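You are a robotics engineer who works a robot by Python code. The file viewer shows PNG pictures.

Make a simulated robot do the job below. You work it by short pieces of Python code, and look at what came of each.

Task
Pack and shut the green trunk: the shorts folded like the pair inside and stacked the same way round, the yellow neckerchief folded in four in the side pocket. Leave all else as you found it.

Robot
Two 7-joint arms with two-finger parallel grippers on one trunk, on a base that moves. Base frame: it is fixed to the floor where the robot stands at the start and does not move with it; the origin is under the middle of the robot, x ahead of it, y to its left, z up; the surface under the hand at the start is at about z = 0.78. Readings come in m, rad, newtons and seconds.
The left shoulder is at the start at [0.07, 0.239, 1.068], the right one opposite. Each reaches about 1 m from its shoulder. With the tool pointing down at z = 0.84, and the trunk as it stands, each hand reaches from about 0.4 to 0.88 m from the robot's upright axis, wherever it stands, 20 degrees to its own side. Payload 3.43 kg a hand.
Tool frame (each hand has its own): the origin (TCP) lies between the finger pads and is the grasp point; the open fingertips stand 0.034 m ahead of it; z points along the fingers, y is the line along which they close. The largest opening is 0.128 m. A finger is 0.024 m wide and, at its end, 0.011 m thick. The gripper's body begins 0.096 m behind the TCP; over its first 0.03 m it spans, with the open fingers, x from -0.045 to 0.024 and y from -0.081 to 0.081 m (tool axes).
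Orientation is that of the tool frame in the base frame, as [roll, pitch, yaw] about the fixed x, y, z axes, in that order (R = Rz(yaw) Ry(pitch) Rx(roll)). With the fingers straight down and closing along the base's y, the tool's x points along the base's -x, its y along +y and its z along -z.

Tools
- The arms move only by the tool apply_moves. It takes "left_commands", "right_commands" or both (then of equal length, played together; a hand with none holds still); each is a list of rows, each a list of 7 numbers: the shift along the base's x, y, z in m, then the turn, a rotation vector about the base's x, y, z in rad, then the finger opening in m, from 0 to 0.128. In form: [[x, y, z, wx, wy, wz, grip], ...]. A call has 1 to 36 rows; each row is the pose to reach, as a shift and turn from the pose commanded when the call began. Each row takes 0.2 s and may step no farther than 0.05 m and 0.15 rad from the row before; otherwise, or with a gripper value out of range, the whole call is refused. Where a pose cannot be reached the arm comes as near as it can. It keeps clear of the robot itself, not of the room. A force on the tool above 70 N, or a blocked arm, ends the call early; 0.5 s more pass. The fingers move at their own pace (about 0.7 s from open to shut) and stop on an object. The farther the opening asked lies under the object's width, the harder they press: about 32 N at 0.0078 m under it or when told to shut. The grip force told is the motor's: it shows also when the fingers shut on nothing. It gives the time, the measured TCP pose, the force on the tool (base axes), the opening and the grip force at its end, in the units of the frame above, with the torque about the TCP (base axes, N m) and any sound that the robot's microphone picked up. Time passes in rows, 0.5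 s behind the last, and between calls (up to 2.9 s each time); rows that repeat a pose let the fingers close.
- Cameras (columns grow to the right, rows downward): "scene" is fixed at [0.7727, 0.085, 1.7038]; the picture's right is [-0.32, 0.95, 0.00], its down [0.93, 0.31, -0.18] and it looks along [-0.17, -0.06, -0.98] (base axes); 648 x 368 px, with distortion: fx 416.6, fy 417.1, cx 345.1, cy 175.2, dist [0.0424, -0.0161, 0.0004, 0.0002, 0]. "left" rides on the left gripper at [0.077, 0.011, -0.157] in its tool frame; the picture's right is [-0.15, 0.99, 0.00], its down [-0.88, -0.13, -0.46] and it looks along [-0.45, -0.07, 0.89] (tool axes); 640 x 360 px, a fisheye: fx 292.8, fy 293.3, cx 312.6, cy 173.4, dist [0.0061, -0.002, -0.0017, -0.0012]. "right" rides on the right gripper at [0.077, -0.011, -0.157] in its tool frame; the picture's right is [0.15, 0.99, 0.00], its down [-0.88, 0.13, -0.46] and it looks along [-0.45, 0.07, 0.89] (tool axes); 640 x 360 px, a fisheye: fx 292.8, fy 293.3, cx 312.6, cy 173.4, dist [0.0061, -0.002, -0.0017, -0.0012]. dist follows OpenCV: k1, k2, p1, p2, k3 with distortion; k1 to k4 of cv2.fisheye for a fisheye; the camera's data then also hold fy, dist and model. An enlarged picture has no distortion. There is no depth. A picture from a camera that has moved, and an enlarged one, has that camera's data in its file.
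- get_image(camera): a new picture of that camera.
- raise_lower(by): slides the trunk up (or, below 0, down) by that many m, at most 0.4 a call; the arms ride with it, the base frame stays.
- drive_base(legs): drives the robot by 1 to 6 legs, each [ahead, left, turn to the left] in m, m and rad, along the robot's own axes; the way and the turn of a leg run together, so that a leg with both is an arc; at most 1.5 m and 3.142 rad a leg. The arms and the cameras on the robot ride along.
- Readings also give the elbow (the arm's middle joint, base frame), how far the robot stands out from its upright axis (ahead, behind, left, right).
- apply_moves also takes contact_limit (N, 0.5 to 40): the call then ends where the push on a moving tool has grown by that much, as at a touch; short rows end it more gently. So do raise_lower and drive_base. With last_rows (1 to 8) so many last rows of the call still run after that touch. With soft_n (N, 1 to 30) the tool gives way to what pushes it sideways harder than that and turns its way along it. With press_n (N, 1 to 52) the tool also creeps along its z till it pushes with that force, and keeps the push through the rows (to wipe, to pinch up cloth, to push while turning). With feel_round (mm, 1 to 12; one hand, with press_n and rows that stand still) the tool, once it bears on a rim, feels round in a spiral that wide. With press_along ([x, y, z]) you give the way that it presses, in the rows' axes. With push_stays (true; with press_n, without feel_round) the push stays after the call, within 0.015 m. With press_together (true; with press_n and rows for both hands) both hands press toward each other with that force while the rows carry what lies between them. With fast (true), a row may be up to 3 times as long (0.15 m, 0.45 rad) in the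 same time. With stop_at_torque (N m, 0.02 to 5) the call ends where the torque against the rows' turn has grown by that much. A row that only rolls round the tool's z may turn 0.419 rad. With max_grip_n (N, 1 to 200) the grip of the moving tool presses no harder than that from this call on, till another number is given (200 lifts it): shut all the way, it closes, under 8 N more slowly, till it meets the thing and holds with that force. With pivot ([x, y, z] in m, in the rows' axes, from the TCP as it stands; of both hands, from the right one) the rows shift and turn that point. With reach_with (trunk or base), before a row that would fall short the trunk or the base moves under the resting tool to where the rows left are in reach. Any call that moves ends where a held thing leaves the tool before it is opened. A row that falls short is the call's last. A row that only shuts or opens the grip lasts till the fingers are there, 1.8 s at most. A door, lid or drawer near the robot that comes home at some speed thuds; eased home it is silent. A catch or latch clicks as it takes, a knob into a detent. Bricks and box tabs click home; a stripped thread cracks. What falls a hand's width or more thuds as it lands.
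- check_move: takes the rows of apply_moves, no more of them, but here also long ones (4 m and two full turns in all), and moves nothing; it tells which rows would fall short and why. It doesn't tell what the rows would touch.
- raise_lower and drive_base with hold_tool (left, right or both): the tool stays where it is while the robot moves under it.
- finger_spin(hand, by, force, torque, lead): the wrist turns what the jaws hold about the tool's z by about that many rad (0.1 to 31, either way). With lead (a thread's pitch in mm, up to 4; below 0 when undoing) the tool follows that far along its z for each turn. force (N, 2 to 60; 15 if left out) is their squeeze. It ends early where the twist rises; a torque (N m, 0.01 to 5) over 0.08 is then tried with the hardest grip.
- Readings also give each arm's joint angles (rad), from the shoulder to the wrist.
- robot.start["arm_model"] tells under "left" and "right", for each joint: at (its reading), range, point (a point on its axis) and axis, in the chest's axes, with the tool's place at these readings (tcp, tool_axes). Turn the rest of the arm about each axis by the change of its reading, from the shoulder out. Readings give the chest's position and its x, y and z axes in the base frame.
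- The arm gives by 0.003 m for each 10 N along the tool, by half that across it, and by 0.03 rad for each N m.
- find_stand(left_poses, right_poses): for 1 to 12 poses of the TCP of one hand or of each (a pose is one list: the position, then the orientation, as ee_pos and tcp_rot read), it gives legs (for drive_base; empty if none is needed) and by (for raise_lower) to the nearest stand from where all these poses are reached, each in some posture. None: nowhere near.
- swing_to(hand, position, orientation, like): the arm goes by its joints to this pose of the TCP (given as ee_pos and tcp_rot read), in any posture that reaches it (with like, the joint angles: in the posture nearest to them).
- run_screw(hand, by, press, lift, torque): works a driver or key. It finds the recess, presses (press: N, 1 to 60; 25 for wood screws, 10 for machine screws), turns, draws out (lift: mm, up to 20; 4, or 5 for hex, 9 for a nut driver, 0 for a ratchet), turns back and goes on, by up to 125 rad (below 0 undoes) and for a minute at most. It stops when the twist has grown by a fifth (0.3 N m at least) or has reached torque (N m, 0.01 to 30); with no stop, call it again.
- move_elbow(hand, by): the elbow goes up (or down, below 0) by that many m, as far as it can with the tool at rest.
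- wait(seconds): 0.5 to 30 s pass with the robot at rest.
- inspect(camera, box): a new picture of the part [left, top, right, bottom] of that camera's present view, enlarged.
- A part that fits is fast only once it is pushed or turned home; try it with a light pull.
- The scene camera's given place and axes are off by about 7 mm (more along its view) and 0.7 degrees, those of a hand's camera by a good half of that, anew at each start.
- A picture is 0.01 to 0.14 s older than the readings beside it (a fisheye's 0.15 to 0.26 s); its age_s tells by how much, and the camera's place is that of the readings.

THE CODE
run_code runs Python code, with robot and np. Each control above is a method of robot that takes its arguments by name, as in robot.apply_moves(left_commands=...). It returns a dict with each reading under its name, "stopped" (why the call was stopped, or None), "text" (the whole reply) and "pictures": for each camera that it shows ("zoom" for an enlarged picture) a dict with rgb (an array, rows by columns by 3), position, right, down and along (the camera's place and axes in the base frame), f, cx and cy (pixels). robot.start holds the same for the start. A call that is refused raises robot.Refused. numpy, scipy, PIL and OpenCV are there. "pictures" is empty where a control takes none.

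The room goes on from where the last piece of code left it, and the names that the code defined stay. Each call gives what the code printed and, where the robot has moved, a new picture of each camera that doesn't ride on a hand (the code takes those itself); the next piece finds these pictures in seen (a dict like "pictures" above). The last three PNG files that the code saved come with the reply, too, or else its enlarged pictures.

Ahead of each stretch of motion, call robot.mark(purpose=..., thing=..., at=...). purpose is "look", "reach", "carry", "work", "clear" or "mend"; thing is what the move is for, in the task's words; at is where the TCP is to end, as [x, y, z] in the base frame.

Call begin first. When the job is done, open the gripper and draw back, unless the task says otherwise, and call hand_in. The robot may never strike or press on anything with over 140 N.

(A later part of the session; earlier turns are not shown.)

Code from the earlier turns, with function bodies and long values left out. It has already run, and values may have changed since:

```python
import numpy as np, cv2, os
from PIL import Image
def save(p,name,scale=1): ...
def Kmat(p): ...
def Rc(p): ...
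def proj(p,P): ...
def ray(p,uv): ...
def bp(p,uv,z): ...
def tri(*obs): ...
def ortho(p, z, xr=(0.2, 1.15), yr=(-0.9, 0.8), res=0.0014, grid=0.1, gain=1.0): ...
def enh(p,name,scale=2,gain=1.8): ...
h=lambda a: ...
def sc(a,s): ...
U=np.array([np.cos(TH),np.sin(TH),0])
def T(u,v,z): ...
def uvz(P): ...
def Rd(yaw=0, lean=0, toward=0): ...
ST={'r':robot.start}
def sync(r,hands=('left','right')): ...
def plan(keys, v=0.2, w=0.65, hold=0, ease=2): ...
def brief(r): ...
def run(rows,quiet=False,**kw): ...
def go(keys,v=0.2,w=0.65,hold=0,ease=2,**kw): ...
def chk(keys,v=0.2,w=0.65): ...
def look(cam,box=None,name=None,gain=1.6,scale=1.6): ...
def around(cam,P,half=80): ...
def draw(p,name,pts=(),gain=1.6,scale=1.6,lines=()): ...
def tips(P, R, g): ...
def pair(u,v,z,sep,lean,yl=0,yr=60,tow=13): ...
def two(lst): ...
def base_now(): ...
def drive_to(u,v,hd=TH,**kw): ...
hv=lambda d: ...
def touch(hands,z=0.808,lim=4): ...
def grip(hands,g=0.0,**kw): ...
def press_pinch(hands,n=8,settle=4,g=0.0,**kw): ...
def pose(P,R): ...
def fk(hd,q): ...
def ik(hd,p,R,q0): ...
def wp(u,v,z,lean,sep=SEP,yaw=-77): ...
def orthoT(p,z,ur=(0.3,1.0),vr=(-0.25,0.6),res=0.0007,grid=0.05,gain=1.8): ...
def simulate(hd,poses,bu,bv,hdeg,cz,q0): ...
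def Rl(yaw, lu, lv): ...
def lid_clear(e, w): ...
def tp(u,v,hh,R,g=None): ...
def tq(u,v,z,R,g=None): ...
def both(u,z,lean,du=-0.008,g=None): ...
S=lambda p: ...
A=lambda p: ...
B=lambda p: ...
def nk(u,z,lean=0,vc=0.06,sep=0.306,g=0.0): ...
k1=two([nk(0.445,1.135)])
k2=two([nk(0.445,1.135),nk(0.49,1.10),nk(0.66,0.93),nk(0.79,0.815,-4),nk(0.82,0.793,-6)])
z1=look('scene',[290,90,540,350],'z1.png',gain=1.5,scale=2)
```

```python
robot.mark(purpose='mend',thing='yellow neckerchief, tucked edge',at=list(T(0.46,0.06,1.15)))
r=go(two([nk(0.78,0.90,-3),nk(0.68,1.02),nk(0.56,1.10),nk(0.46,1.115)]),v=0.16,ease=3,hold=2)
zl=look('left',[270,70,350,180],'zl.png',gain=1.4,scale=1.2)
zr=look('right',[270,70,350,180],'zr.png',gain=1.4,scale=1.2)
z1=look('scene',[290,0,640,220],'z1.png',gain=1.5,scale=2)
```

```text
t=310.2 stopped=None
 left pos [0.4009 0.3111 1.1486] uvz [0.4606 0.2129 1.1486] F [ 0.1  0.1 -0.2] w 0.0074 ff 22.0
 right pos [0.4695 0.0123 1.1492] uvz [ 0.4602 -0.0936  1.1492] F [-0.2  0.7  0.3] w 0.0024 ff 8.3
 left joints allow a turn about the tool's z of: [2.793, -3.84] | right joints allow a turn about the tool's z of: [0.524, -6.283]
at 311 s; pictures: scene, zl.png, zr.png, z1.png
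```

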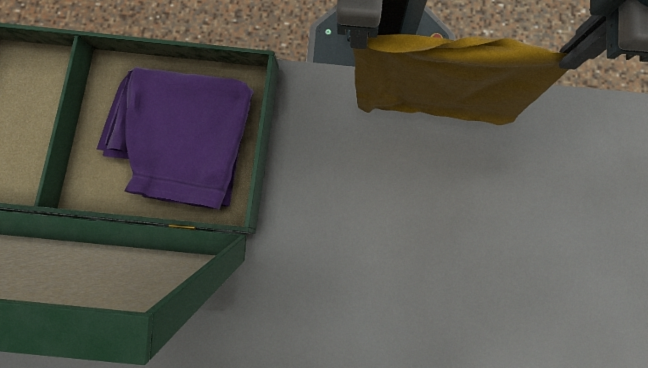

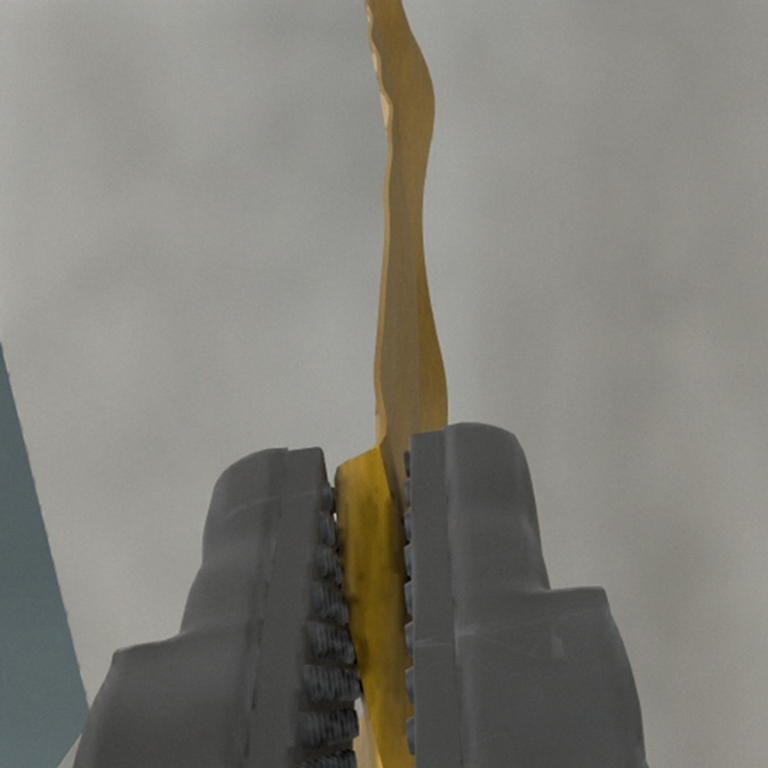

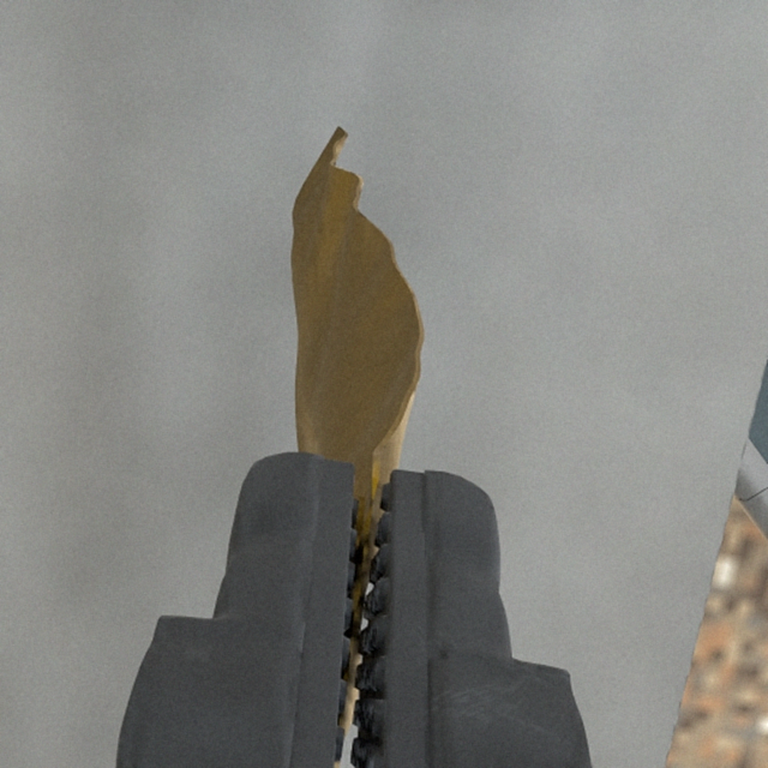

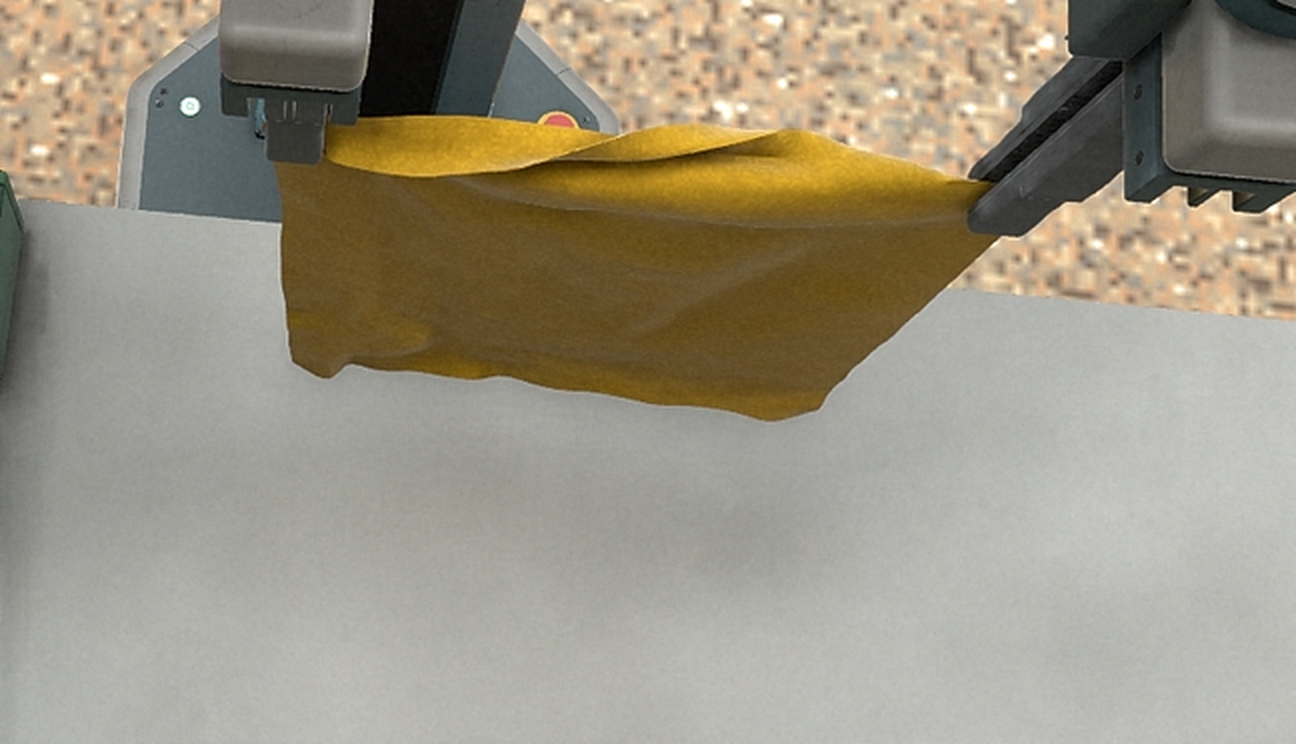

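```python
def onu(p,px,u):
    d=ray(p,px); t=(u-p['position']@U)/(d@U); return uvz(p['position']+t*d)
for px in [(293,360),(330,378),(350,364),(470,379),(560,390),(680,407),(770,421),(818,408)]:
    print(px,[np.round(onu(z1,sc(px,2),u)[1:],3).tolist() for u in (0.455,0.465,0.475)])
zl=look('left',[270,30,350,140],'zl.png',gain=1.4,scale=1.2)
X,e=tri((z1,sc((330,378),2)),(zr,sc((340,127),1.2))); print('D?',uvz(X),e)
X,e=tri((z1,sc((293,360),2)),(zr,sc((360,180),1.2))); print('D2?',uvz(X),e)
print(onu(z1,sc((290,165),2),0.47))
```

```text
(293, 360) [[-0.093, 0.832], [-0.093, 0.86], [-0.093, 0.887]]
(330, 378) [[-0.068, 0.804], [-0.069, 0.833], [-0.069, 0.861]]
(350, 364) [[-0.057, 0.835], [-0.058, 0.862], [-0.059, 0.889]]
(470, 379) [[0.022, 0.828], [0.018, 0.855], [0.014, 0.883]]
(560, 390) [[0.081, 0.823], [0.075, 0.851], [0.07, 0.879]]
(680, 407) [[0.162, 0.812], [0.154, 0.84], [0.146, 0.868]]
(770, 421) [[0.225, 0.801], [0.215, 0.83], [0.205, 0.858]]
(818, 408) [[0.243, 0.835], [0.233, 0.862], [0.222, 0.89]]
D? [ 0.47   -0.076   0.8362] [0.007997418713292776, 0.007997418713292815]
D2? [ 0.4707 -0.0881  0.8854] [0.00628966746356368, 0.006289667463563728]
[ 0.47   -0.1024  1.1211]
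at 312 s; pictures: zl.png
```

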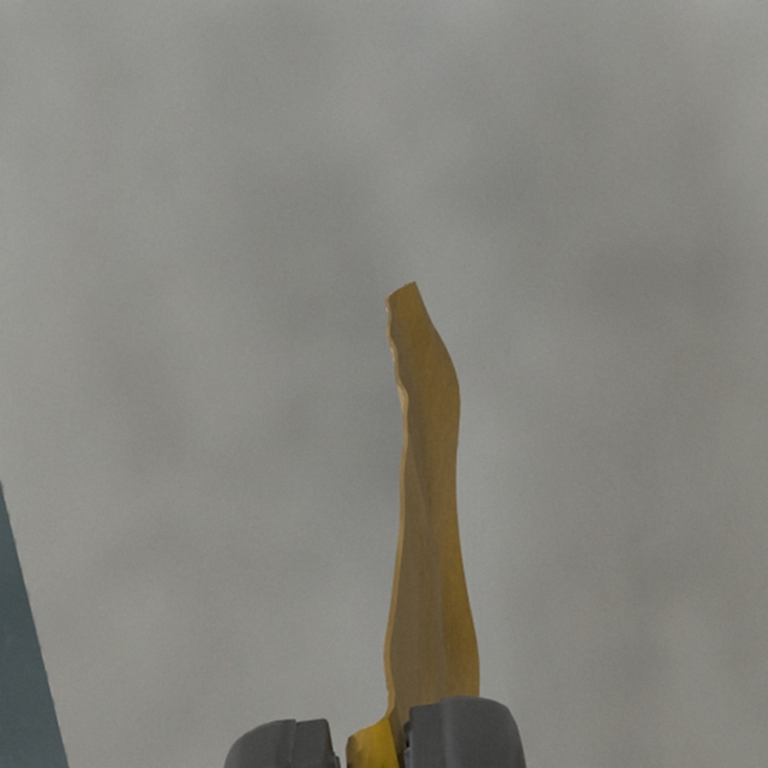

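```python
robot.mark(purpose='mend',thing='yellow neckerchief, lay flat toward the robot',at=list(T(0.46,0.06,0.83)))
k1=two([nk(0.835,1.095,12)])
k2=two([nk(0.78,1.06,13),nk(0.64,0.925,17),nk(0.51,0.812,22),nk(0.48,0.796,22)])
chk({h:k1[h]+k2[h] for h in k1})
r=go(k1,v=0.16,ease=3,hold=1,quiet=True)
r=go(k2,v=0.15,ease=1)
z1=look('scene',[290,70,560,320],'z1.png',gain=1.5,scale=2)
zl=look('left',[0,0,640,360],'zl.png',gain=1.4,scale=1.2)
zr=look('right',[0,0,640,360],'zr.png',gain=1.4,scale=1.2)
```

```text
24 rows: left hand would fall short: row 22, 23, 24 (row 22: joint 4 at its end (1 is at the shoulder); short by 0.014 m and 0.0 rad; the last pose is in reach with the trunk moved by 0.15 m; with reach_with the robot looks for a place from which the rows are in reach)
right hand would fall short: row 19, 20, 21, 22, 23, 24 (row 19: joint 3, 7 at its end (1 is at the shoulder); short by 0.017 m and 0.017 rad; the last pose is in reach with the trunk moved by -0.1 m; with reach_with the robot looks for a place from which the rows are in reach)
 resync left off [0.1252 0.0289 0.0975]
 resync right off [0.1309 0.03   0.104 ]
t=318.4 stopped=None
 left pos [0.5326 0.3416 0.925 ] uvz [0.5958 0.213  0.925 ] F [ 0.5  0.3 -0.4] w 0.0076 ff 22.6
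 right pos [0.6071 0.0445 0.9315] uvz [ 0.6016 -0.0932  0.9315] F [-0.4  0.7  0.1] w 0.0024 ff 8.5
 right hand out of reach, approached as far as the arm can: row 11 (row 11: joint 3, 7 at its end (1 is at the shoulder); short by 0.009 m and 0.017 rad) | left joints allow a turn about the tool's z of: [2.618, -3.142] | right joints allow a turn about the tool's z of: [0.0, -6.109]
at 319 s; pictures: scene, z1.png, zl.png, zr.png
```

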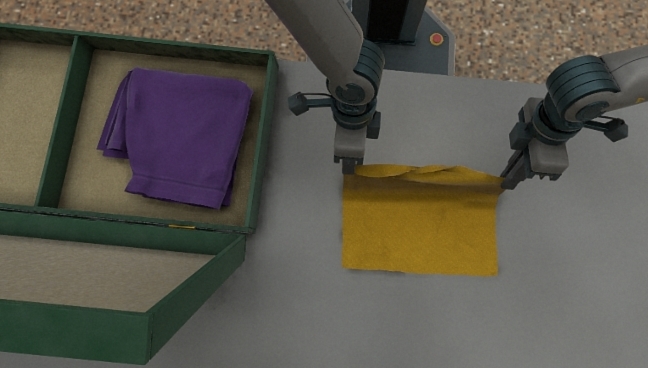

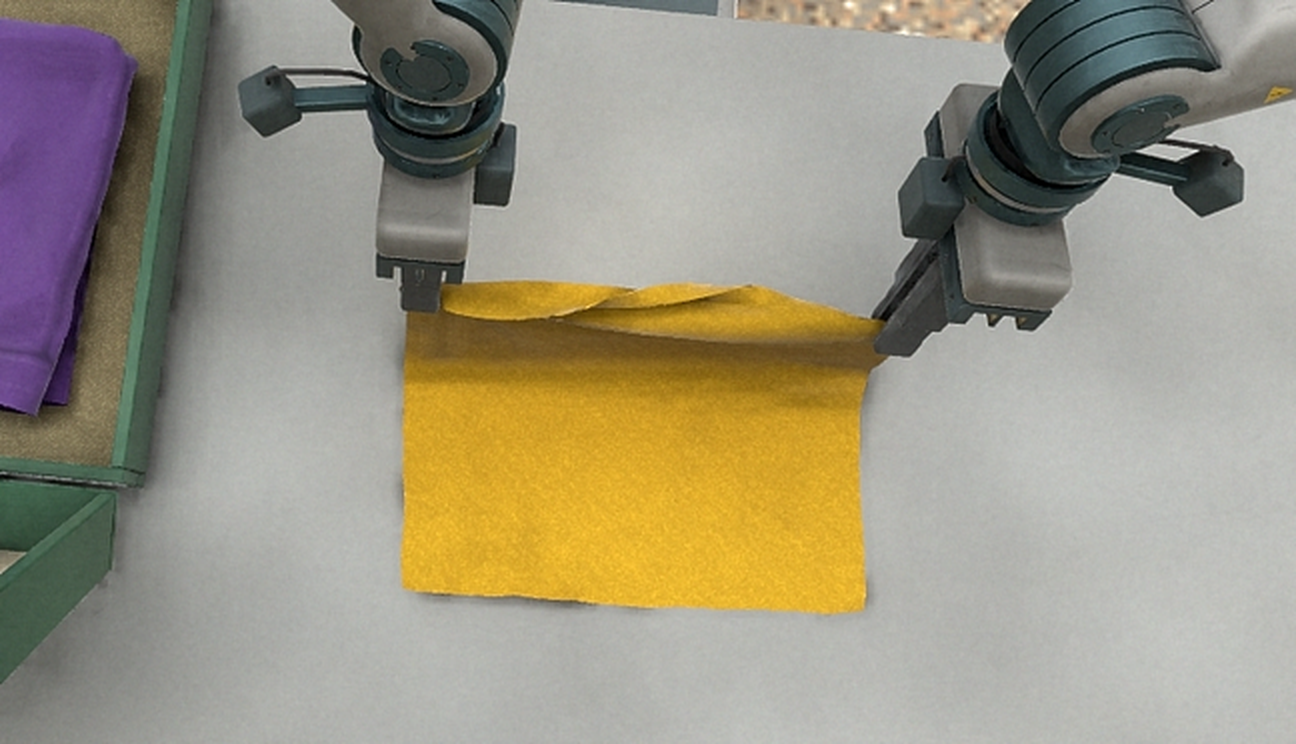

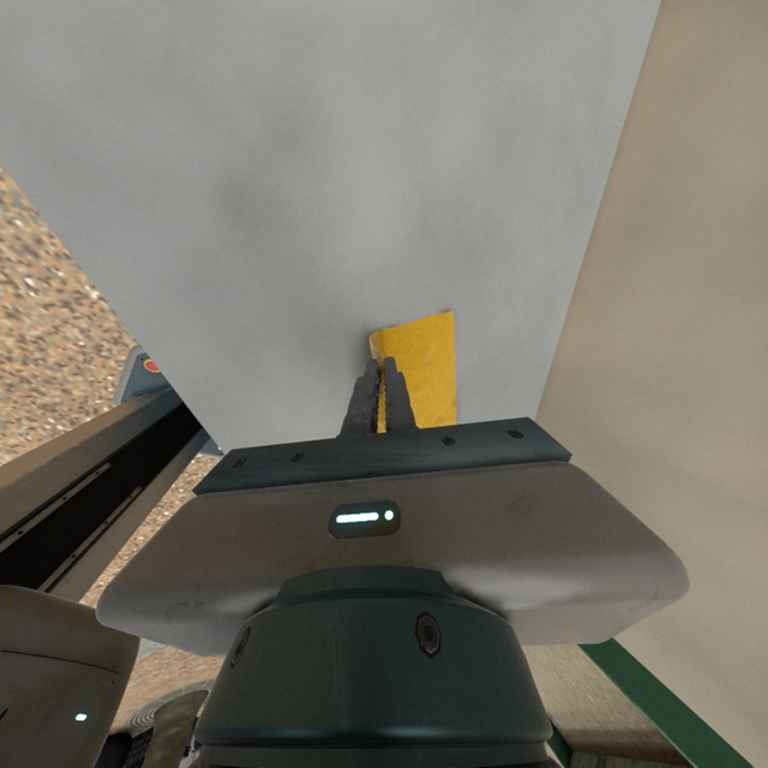

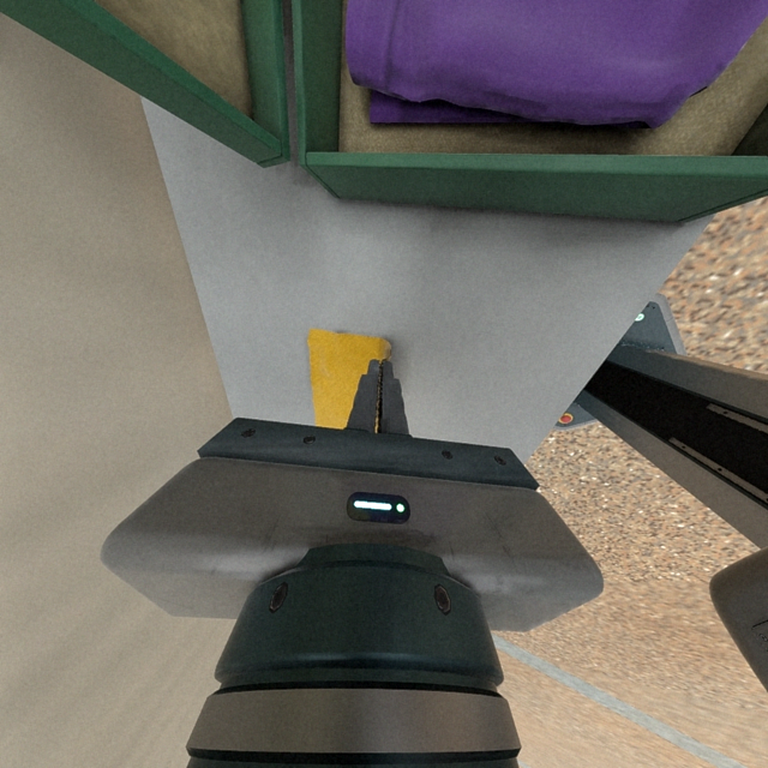

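```python
def nk2(u,z,lean=0,yr=-250,vc=0.06,sep=0.304,g=0.0):
    return (tq(u,vc+sep/2,z,Rl(-77,lean,0),g),tq(u,vc-sep/2,z,Rl(yr,lean,0),g))
for ln,yr in [(12,-250),(8,-250),(12,-240),(5,-250),(0,-257)]:
    print(ln,yr); chk(two([nk2(0.54,0.83,ln,yr),nk2(0.495,0.794,ln,yr)]))
```

```text
12 -250
6 rows: right hand would fall short: row 3, 4, 5, 6 (row 3: joint 3, 7 at its end (1 is at the shoulder); short by 0.021 m and 0.017 rad; another posture of the arm reaches the last pose; with reach_with the robot looks for a place from which the rows are in reach)
8 -250
6 rows: right hand would fall short: row 4, 5, 6 (row 4: joint 3, 7 at its end (1 is at the shoulder); short by 0.011 m and 0.0 rad; another posture of the arm reaches the last pose; with reach_with the robot looks for a place from which the rows are in reach)
12 -240
7 rows: right hand would fall short: row 5, 6, 7 (row 5: joint 3, 7 at its end (1 is at the shoulder); short by 0.023 m and 0.0 rad; another posture of the arm reaches the last pose; with reach_with the robot looks for a place from which the rows are in reach)
5 -250
6 rows: right hand would fall short: row 5, 6 (row 5: joint 3, 7 at its end (1 is at the shoulder); short by 0.01 m and 0.0 rad; another posture of the arm reaches the last pose; with reach_with the robot looks for a place from which the rows are in reach)
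0 -257
7 rows: every row is in reach
at 319 s; pictures: scene
```

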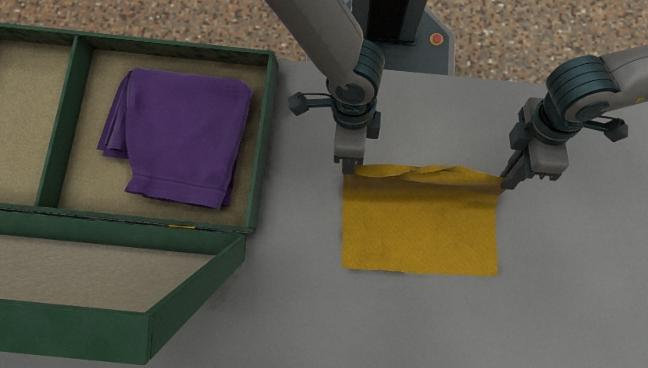

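```python
r=ST['r']; print(r['right_joint angles'],r['right_elbow'],r['left_joint angles'],r['left_elbow'])
print([j['range'] for j in robot.start['arm_model']['right']['joints']] if 'joints' in robot.start['arm_model']['right'] else robot.start['arm_model']['right'].keys())
for ln,yr in [(12,-225),(8,-235),(3,-245),(0,-250)]:
    print(ln,yr); chk(two([nk2(0.54,0.83,ln,yr),nk2(0.495,0.794,ln,yr)]))
```

```text
[2.545, 0.11, -2.559, 2.114, -1.183, 0.562, 3.021] [0.443, -0.187, 1.4059] [2.063, 0.822, -1.941, 2.204, 1.518, -1.299, -0.232] [0.2611, 0.594, 1.205]
dict_keys(['at', 'range', 'point', 'axis', 'slides', 'tcp', 'tool_axes'])
12 -225
9 rows: every row is in reach
8 -235
8 rows: right hand would fall short: row 8 (row 8: joint 3, 7 at its end (1 is at the shoulder); short by 0.011 m and 0.0 rad; another posture of the arm reaches the last pose; with reach_with the robot looks for a place from which the rows are in reach)
3 -245
7 rows: every row is in reach
0 -250
7 rows: every row is in reach
at 319 s; pictures: scene
```

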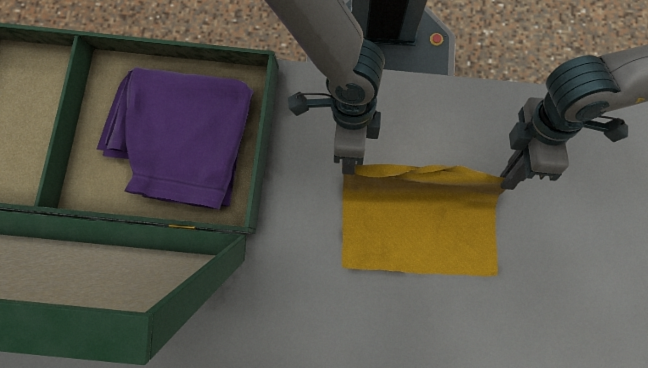

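```python
r=go(two([nk2(0.54,0.83,3,-245),nk2(0.495,0.792,3,-245)]),v=0.12,ease=1,quiet=True)
print(r['stopped'],uvz(r['left_ee_pos']),uvz(r['right_ee_pos']))
robot.mark(purpose='clear',thing='yellow neckerchief',at=list(T(0.49,0.06,0.89)))
grip(['left','right'],0.034,quiet=True)
k=two([nk2(0.488,0.82,2,-245,g=0.034),nk2(0.50,0.87,0,-248,g=0.04)])
chk(k); r=go(k,v=0.12)
z1=look('scene',[300,80,550,310],'z1.png',gain=1.5,scale=2)
```

```text
None [0.4933 0.2122 0.8261] [ 0.4925 -0.092   0.8272]
5 rows: every row is in reach
t=323.3 stopped=None
 left pos [0.4396 0.3194 0.9039] uvz [0.5002 0.2123 0.9039] F [ 0.5  0.  -0.7] w 0.0388 ff 0.0
 right pos [0.5078 0.023  0.905 ] uvz [ 0.5    -0.0918  0.905 ] F [-0.4  0.2  0.2] w 0.0404 ff 0.0
 left joints allow a turn about the tool's z of: [2.793, -3.316] | right joints allow a turn about the tool's z of: [0.349, -6.109]
at 323 s; pictures: scene, z1.png
```

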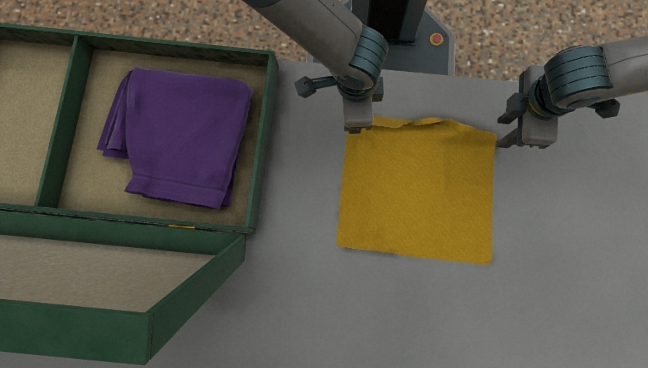

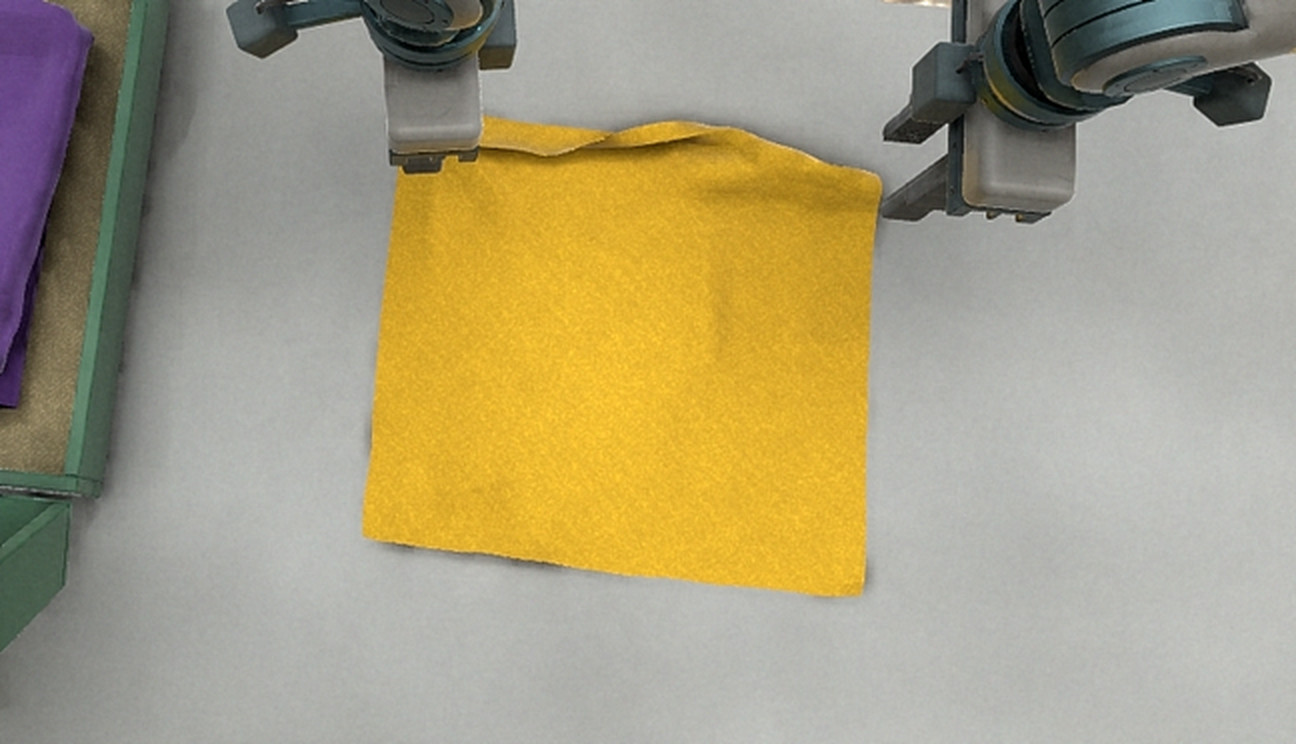

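```python
im=orthoT(z1,0.783,ur=(0.42,0.82),vr=(-0.16,0.28),res=0.0004,gain=1.5); Image.fromarray(im).save('o.png')
zl=look('left',around('left',T(0.50,0.2,0.785),55),'zl.png',gain=1.4,scale=1.4)
zr=look('right',around('right',T(0.50,-0.08,0.785),55),'zr.png',gain=1.4,scale=1.4)
for px in [(362,537),(863,596),(881,177),(398,168),(610,572),(740,128)]: print(uvz(bp(z1,sc(px,2),0.783)))
```

```text
[ 0.7572 -0.1124  0.783 ]
[0.7629 0.2231 0.783 ]
[0.4725 0.2257 0.783 ]
[ 0.4994 -0.1134  0.783 ]
[0.7638 0.0546 0.783 ]
[0.4462 0.1251 0.783 ]
at 323 s; pictures: o.png, zl.png, zr.png
```

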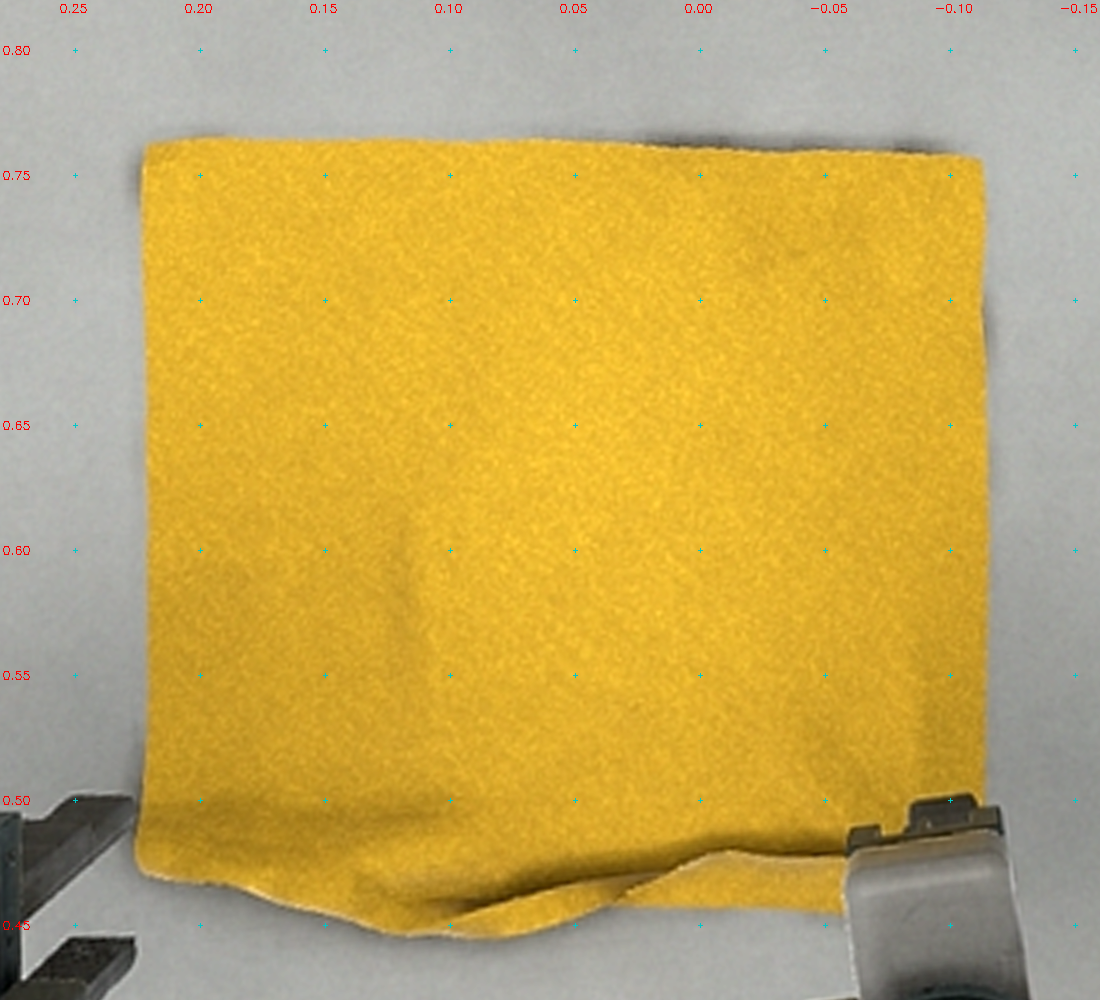

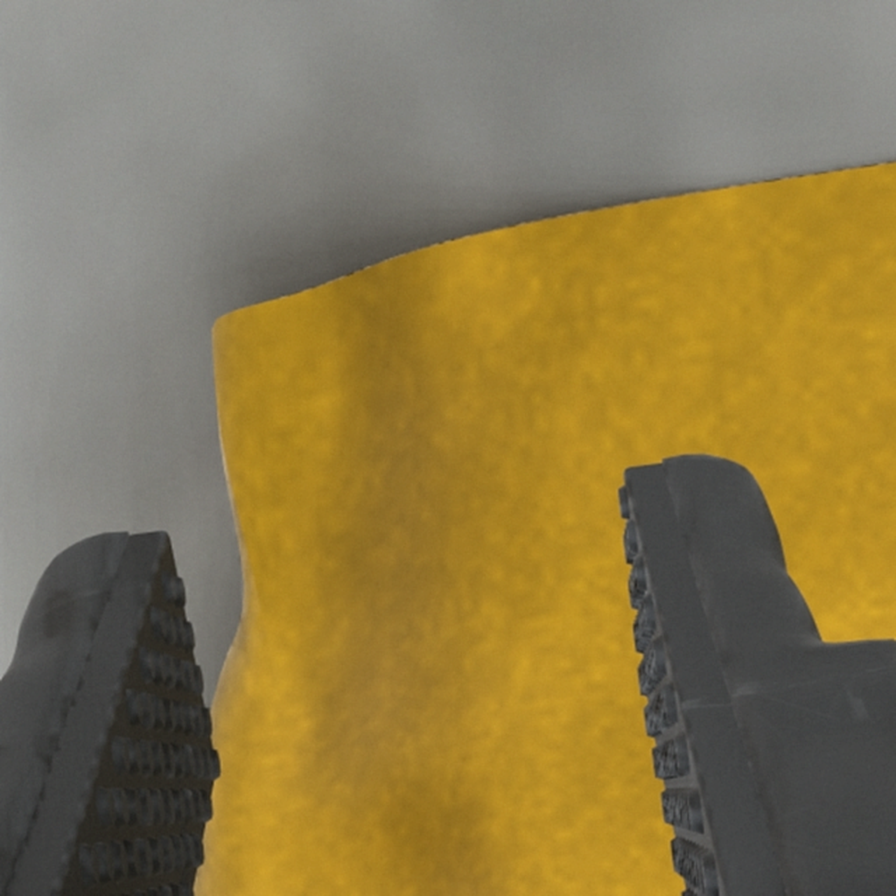

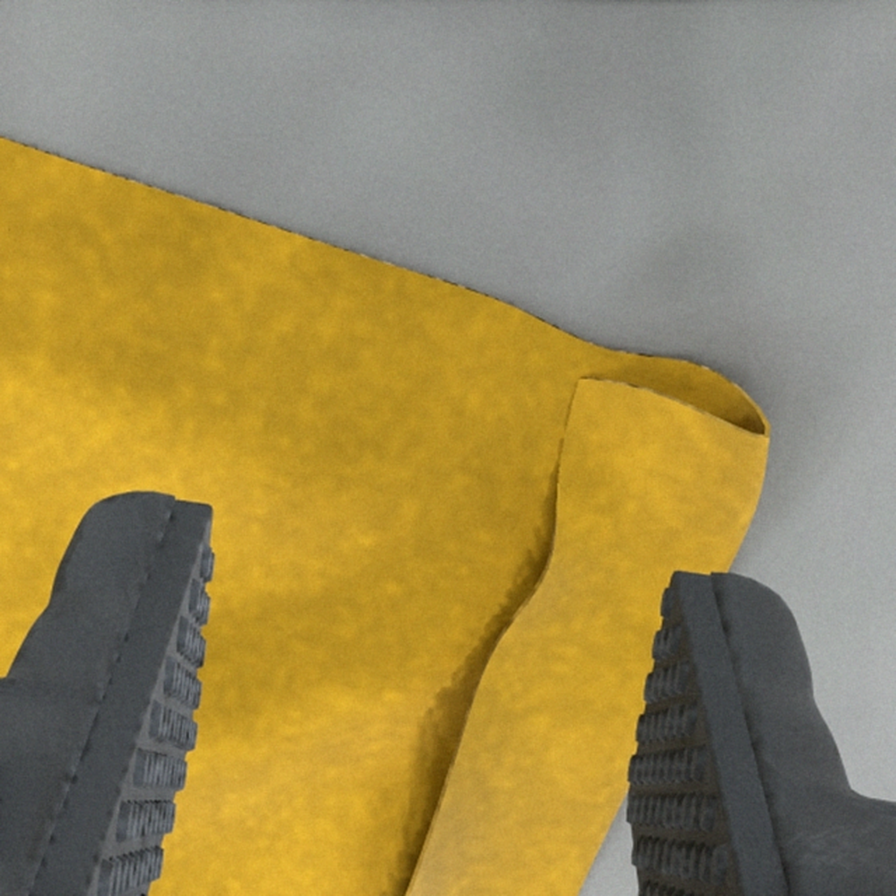

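```python
PL=T(0.593,0.204,0.85); PR=T(0.588,-0.090,0.85)
robot.mark(purpose='reach',thing='yellow neckerchief, ends of the first fold line',at=list(T(0.59,0.057,0.816)))
k={'left':[(T(0.56,0.207,0.885),Rd(-77),0.06),(PL,Rd(-77),0.06)],'right':[(T(0.555,-0.09,0.885),Rd(-253),0.06),(PR,Rd(-257),0.06)]}
c=robot.check_move(**{a:b for a,b in plan(k,0.15,0.65,0,2).items()}) if False else chk(k)
r=go(k,v=0.15)
zl=look('left',None,'zl.png',gain=1.4,scale=1.6)
zr=look('right',None,'zr.png',gain=1.4,scale=1.6)
a=orthoT(zl,0.783,ur=(0.42,0.82),vr=(0.12,0.28),res=0.0004,gain=1.5,grid=0.02); b=orthoT(zr,0.783,ur=(0.42,0.82),vr=(-0.17,-0.01),res=0.0004,gain=1.5,grid=0.02)
Image.fromarray(np.hstack([a,b])).save('o.png')
```

```text
5 rows: every row is in reach
t=325.0 stopped=None
 left pos [0.5318 0.3323 0.8496] uvz [0.5929 0.2042 0.8496] F [-0.2 -0.3  0.5] w 0.0596 ff 0.1
 right pos [0.5928 0.0446 0.8502] uvz [ 0.5876 -0.0899  0.8502] F [-0.5  0.   0.2] w 0.0594 ff 0.1
 left joints allow a turn about the tool's z of: [2.618, -3.491] | right joints allow a turn about the tool's z of: [0.349, -5.934]
at 325 s; pictures: scene, zl.png, zr.png, o.png
```

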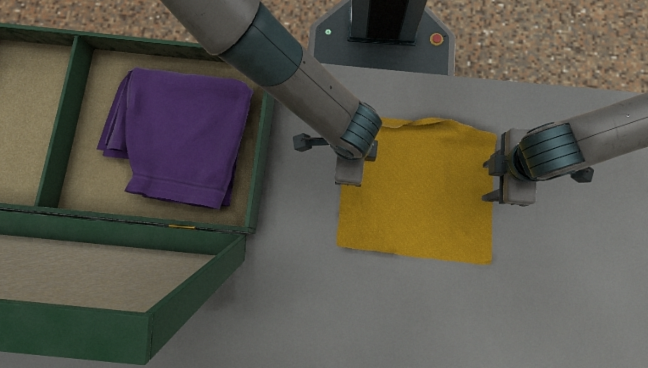

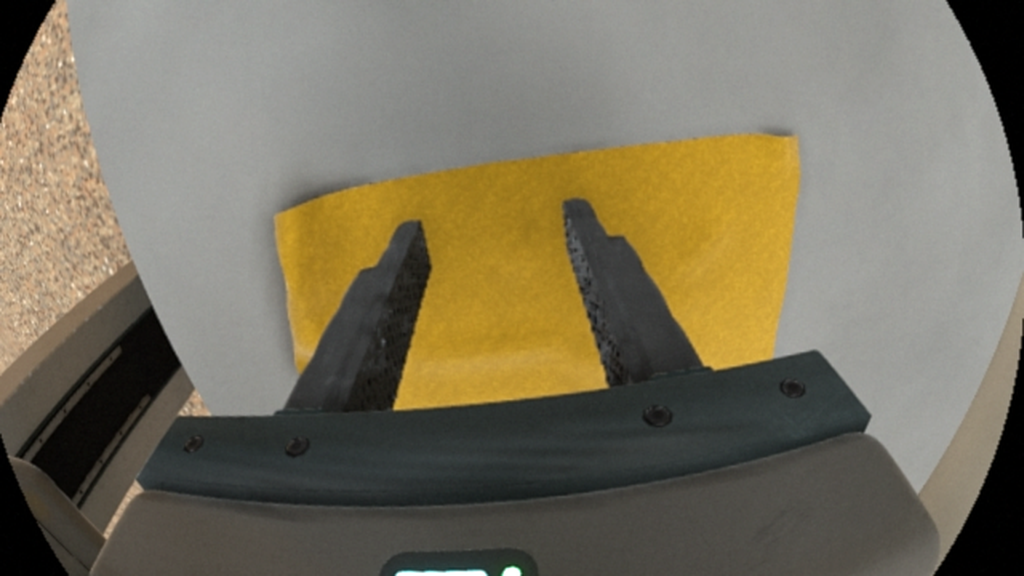

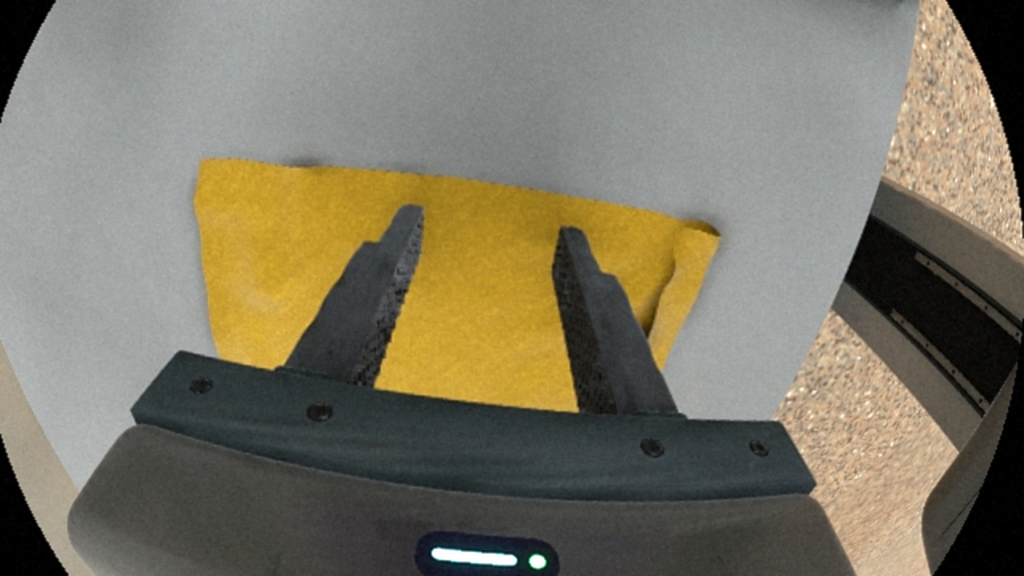

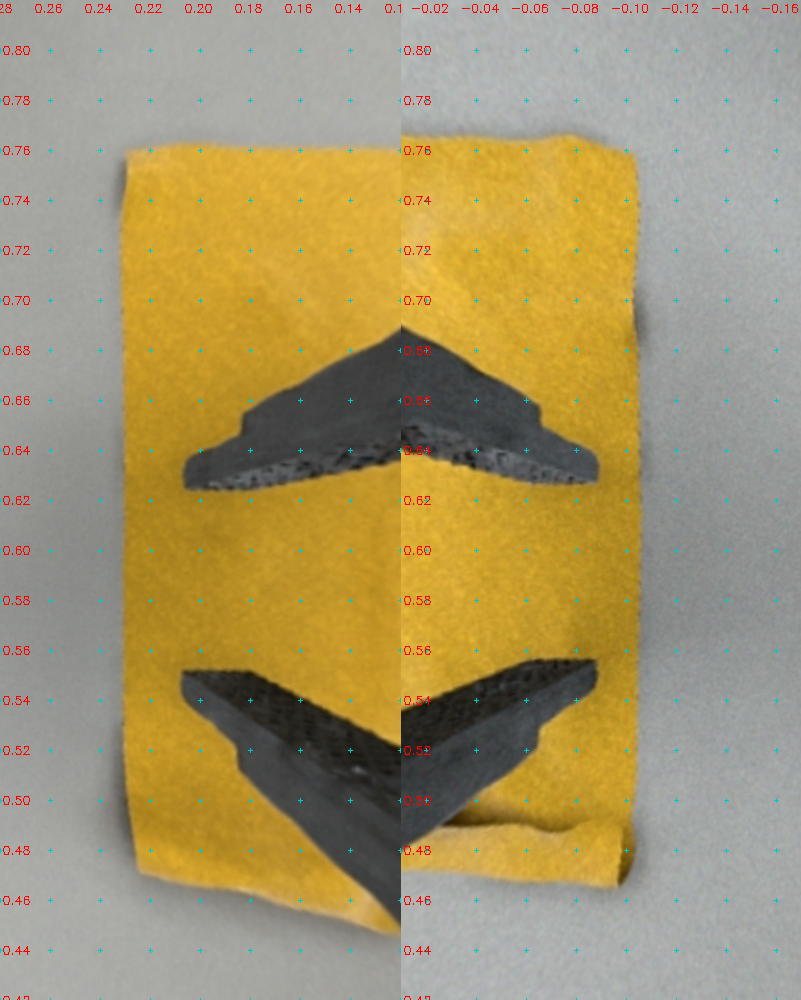

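```python
PL=T(0.596,0.208,0.820); PR=T(0.589,-0.084,0.820)
r0=go({'left':[(PL,Rd(-76),0.06)],'right':[(PR,Rd(-256),0.06)]},v=0.08,ease=1,quiet=True)
r=press_pinch(['left','right'],11,6)
zl=look('left',None,'zl.png',gain=1.4,scale=1.6)
zr=look('right',None,'zr.png',gain=1.4,scale=1.6)
```

```text
resync left off [ 0.0004 -0.0001 -0.0048]
 resync right off [-0.0009 -0.0001 -0.0047]
t=332.6 stopped=None
 left pos [0.5343 0.3366 0.8152] uvz [0.5963 0.2078 0.8152] F [-0.2 -0.6 10.1] w 0.0104 ff 30.2
 right pos [0.5919 0.0505 0.8153] uvz [ 0.5881 -0.0839  0.8153] F [-0.8  0.4 11.4] w 0.0036 ff 6.4
 left joints allow a turn about the tool's z of: [2.618, -3.316] | right joints allow a turn about the tool's z of: [0.175, -5.934]
at 333 s; pictures: scene, zl.png, zr.png
```

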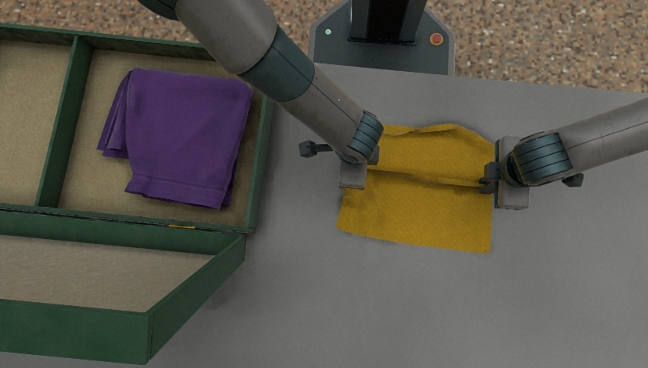

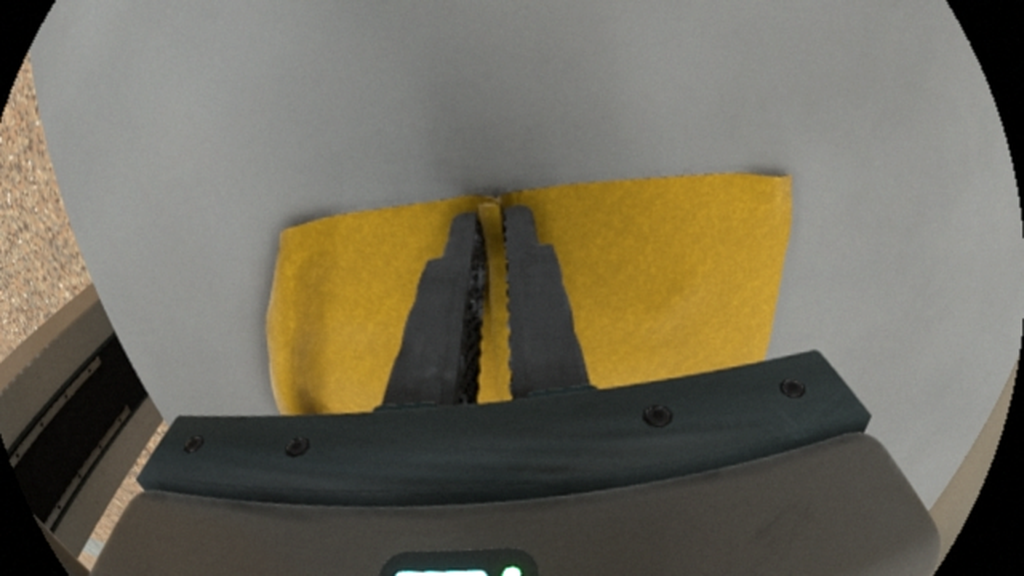

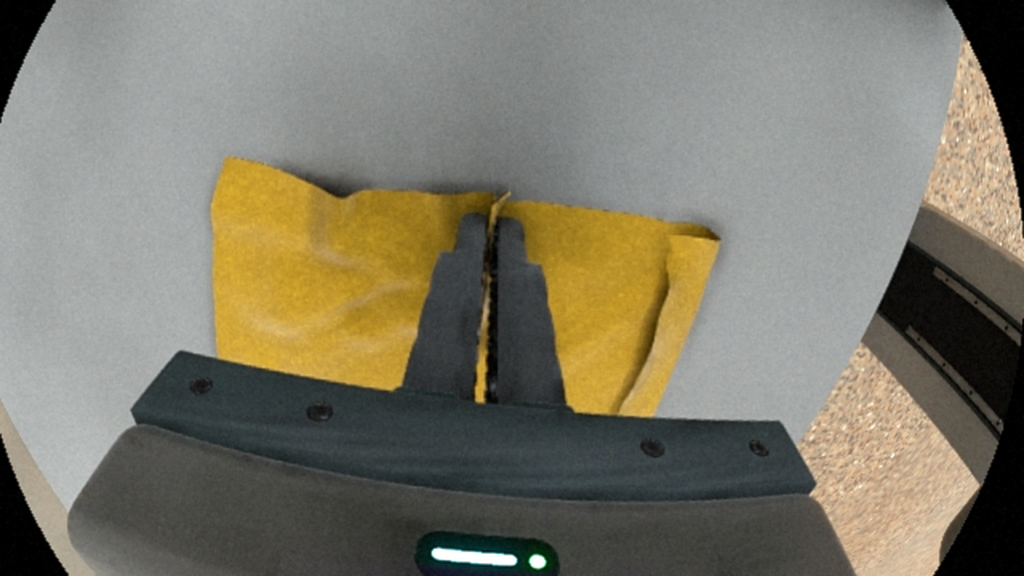

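```python
def fp(u,v,z,ang,lean=0,sep=0.294,g=0.0):
    # pair of fingertip poses; ang: turn of the pair (deg, ccw); lean toward the trailing side
    a=np.radians(ang); d=np.array([-np.sin(a),np.cos(a)])
    Ls=Rd(-76+ang,lean,13+ang); Rs=Rd(-256+ang,lean,13+ang)
    return (tq(u+d[0]*sep/2,v+d[1]*sep/2,z,Ls,g),tq(u-d[0]*sep/2,v-d[1]*sep/2,z,Rs,g))
k1=two([fp(0.5925,0.062,0.83,-1.4),fp(0.5925,0.065,0.95,0),fp(0.595,0.08,0.985,22),fp(0.60,0.095,0.985,45),fp(0.605,0.11,0.985,68),fp(0.605,0.12,0.985,90)])
k2=two([fp(0.605,0.12,0.945,90,3),fp(0.605,0.05,0.905,90,8),fp(0.605,-0.06,0.815,90,20),fp(0.605,-0.09,0.797,90,22)])
chk({h:k1[h]+k2[h] for h in k1})
for px in [(790,177),(282,232)]: print(uvz(bp(zl,sc(px,1.6),0.783)))
for px in [(226,158),(718,238)]: print(uvz(bp(zr,sc(px,1.6),0.783)))
```

```text
27 rows: every row is in reach
[0.7355 0.2242 0.783 ]
[0.4963 0.2264 0.783 ]
[ 0.7194 -0.1061  0.783 ]
[ 0.488 -0.103  0.783]
at 333 s; pictures: scene
```

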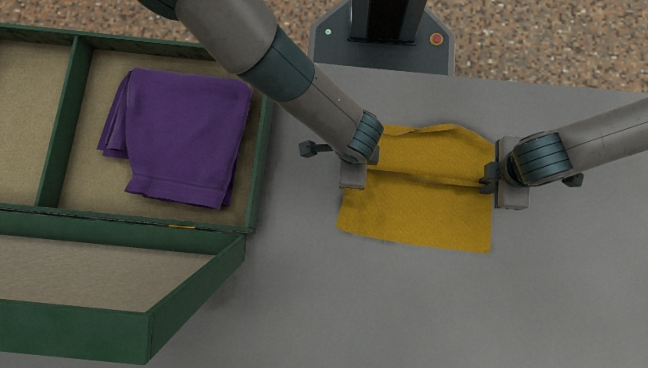

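```python
robot.mark(purpose='work',thing='yellow neckerchief, first fold',at=list(T(0.605,0.12,1.02)))
r=go(k1,v=0.13,w=0.5,ease=3,hold=1)
z1=look('scene',[330,60,600,300],'z1.png',gain=1.6,scale=2)
zl=look('left',[240,30,400,190],'zl.png',gain=1.4,scale=1.3)
zr=look('right',[240,30,400,190],'zr.png',gain=1.4,scale=1.3)
```

```text
resync left off [-0.0001  0.0007 -0.0042]
 resync right off [ 0.0012  0.0007 -0.0044]
t=338.3 stopped=None
 left pos [0.4192 0.2207 1.0148] uvz [0.4581 0.1207 1.0148] F [ 0.7  0.3 -0.1] w 0.0024 ff 4.5
 right pos [0.7069 0.2868 1.0146] uvz [0.7533 0.1204 1.0146] F [-1.1  0.1 -0.2] w 0.0020 ff 32.2
 left joints allow a turn about the tool's z of: [4.712, -2.094] | right joints allow a turn about the tool's z of: [2.269, -3.84]
at 339 s; pictures: scene, z1.png, zl.png, zr.png
```

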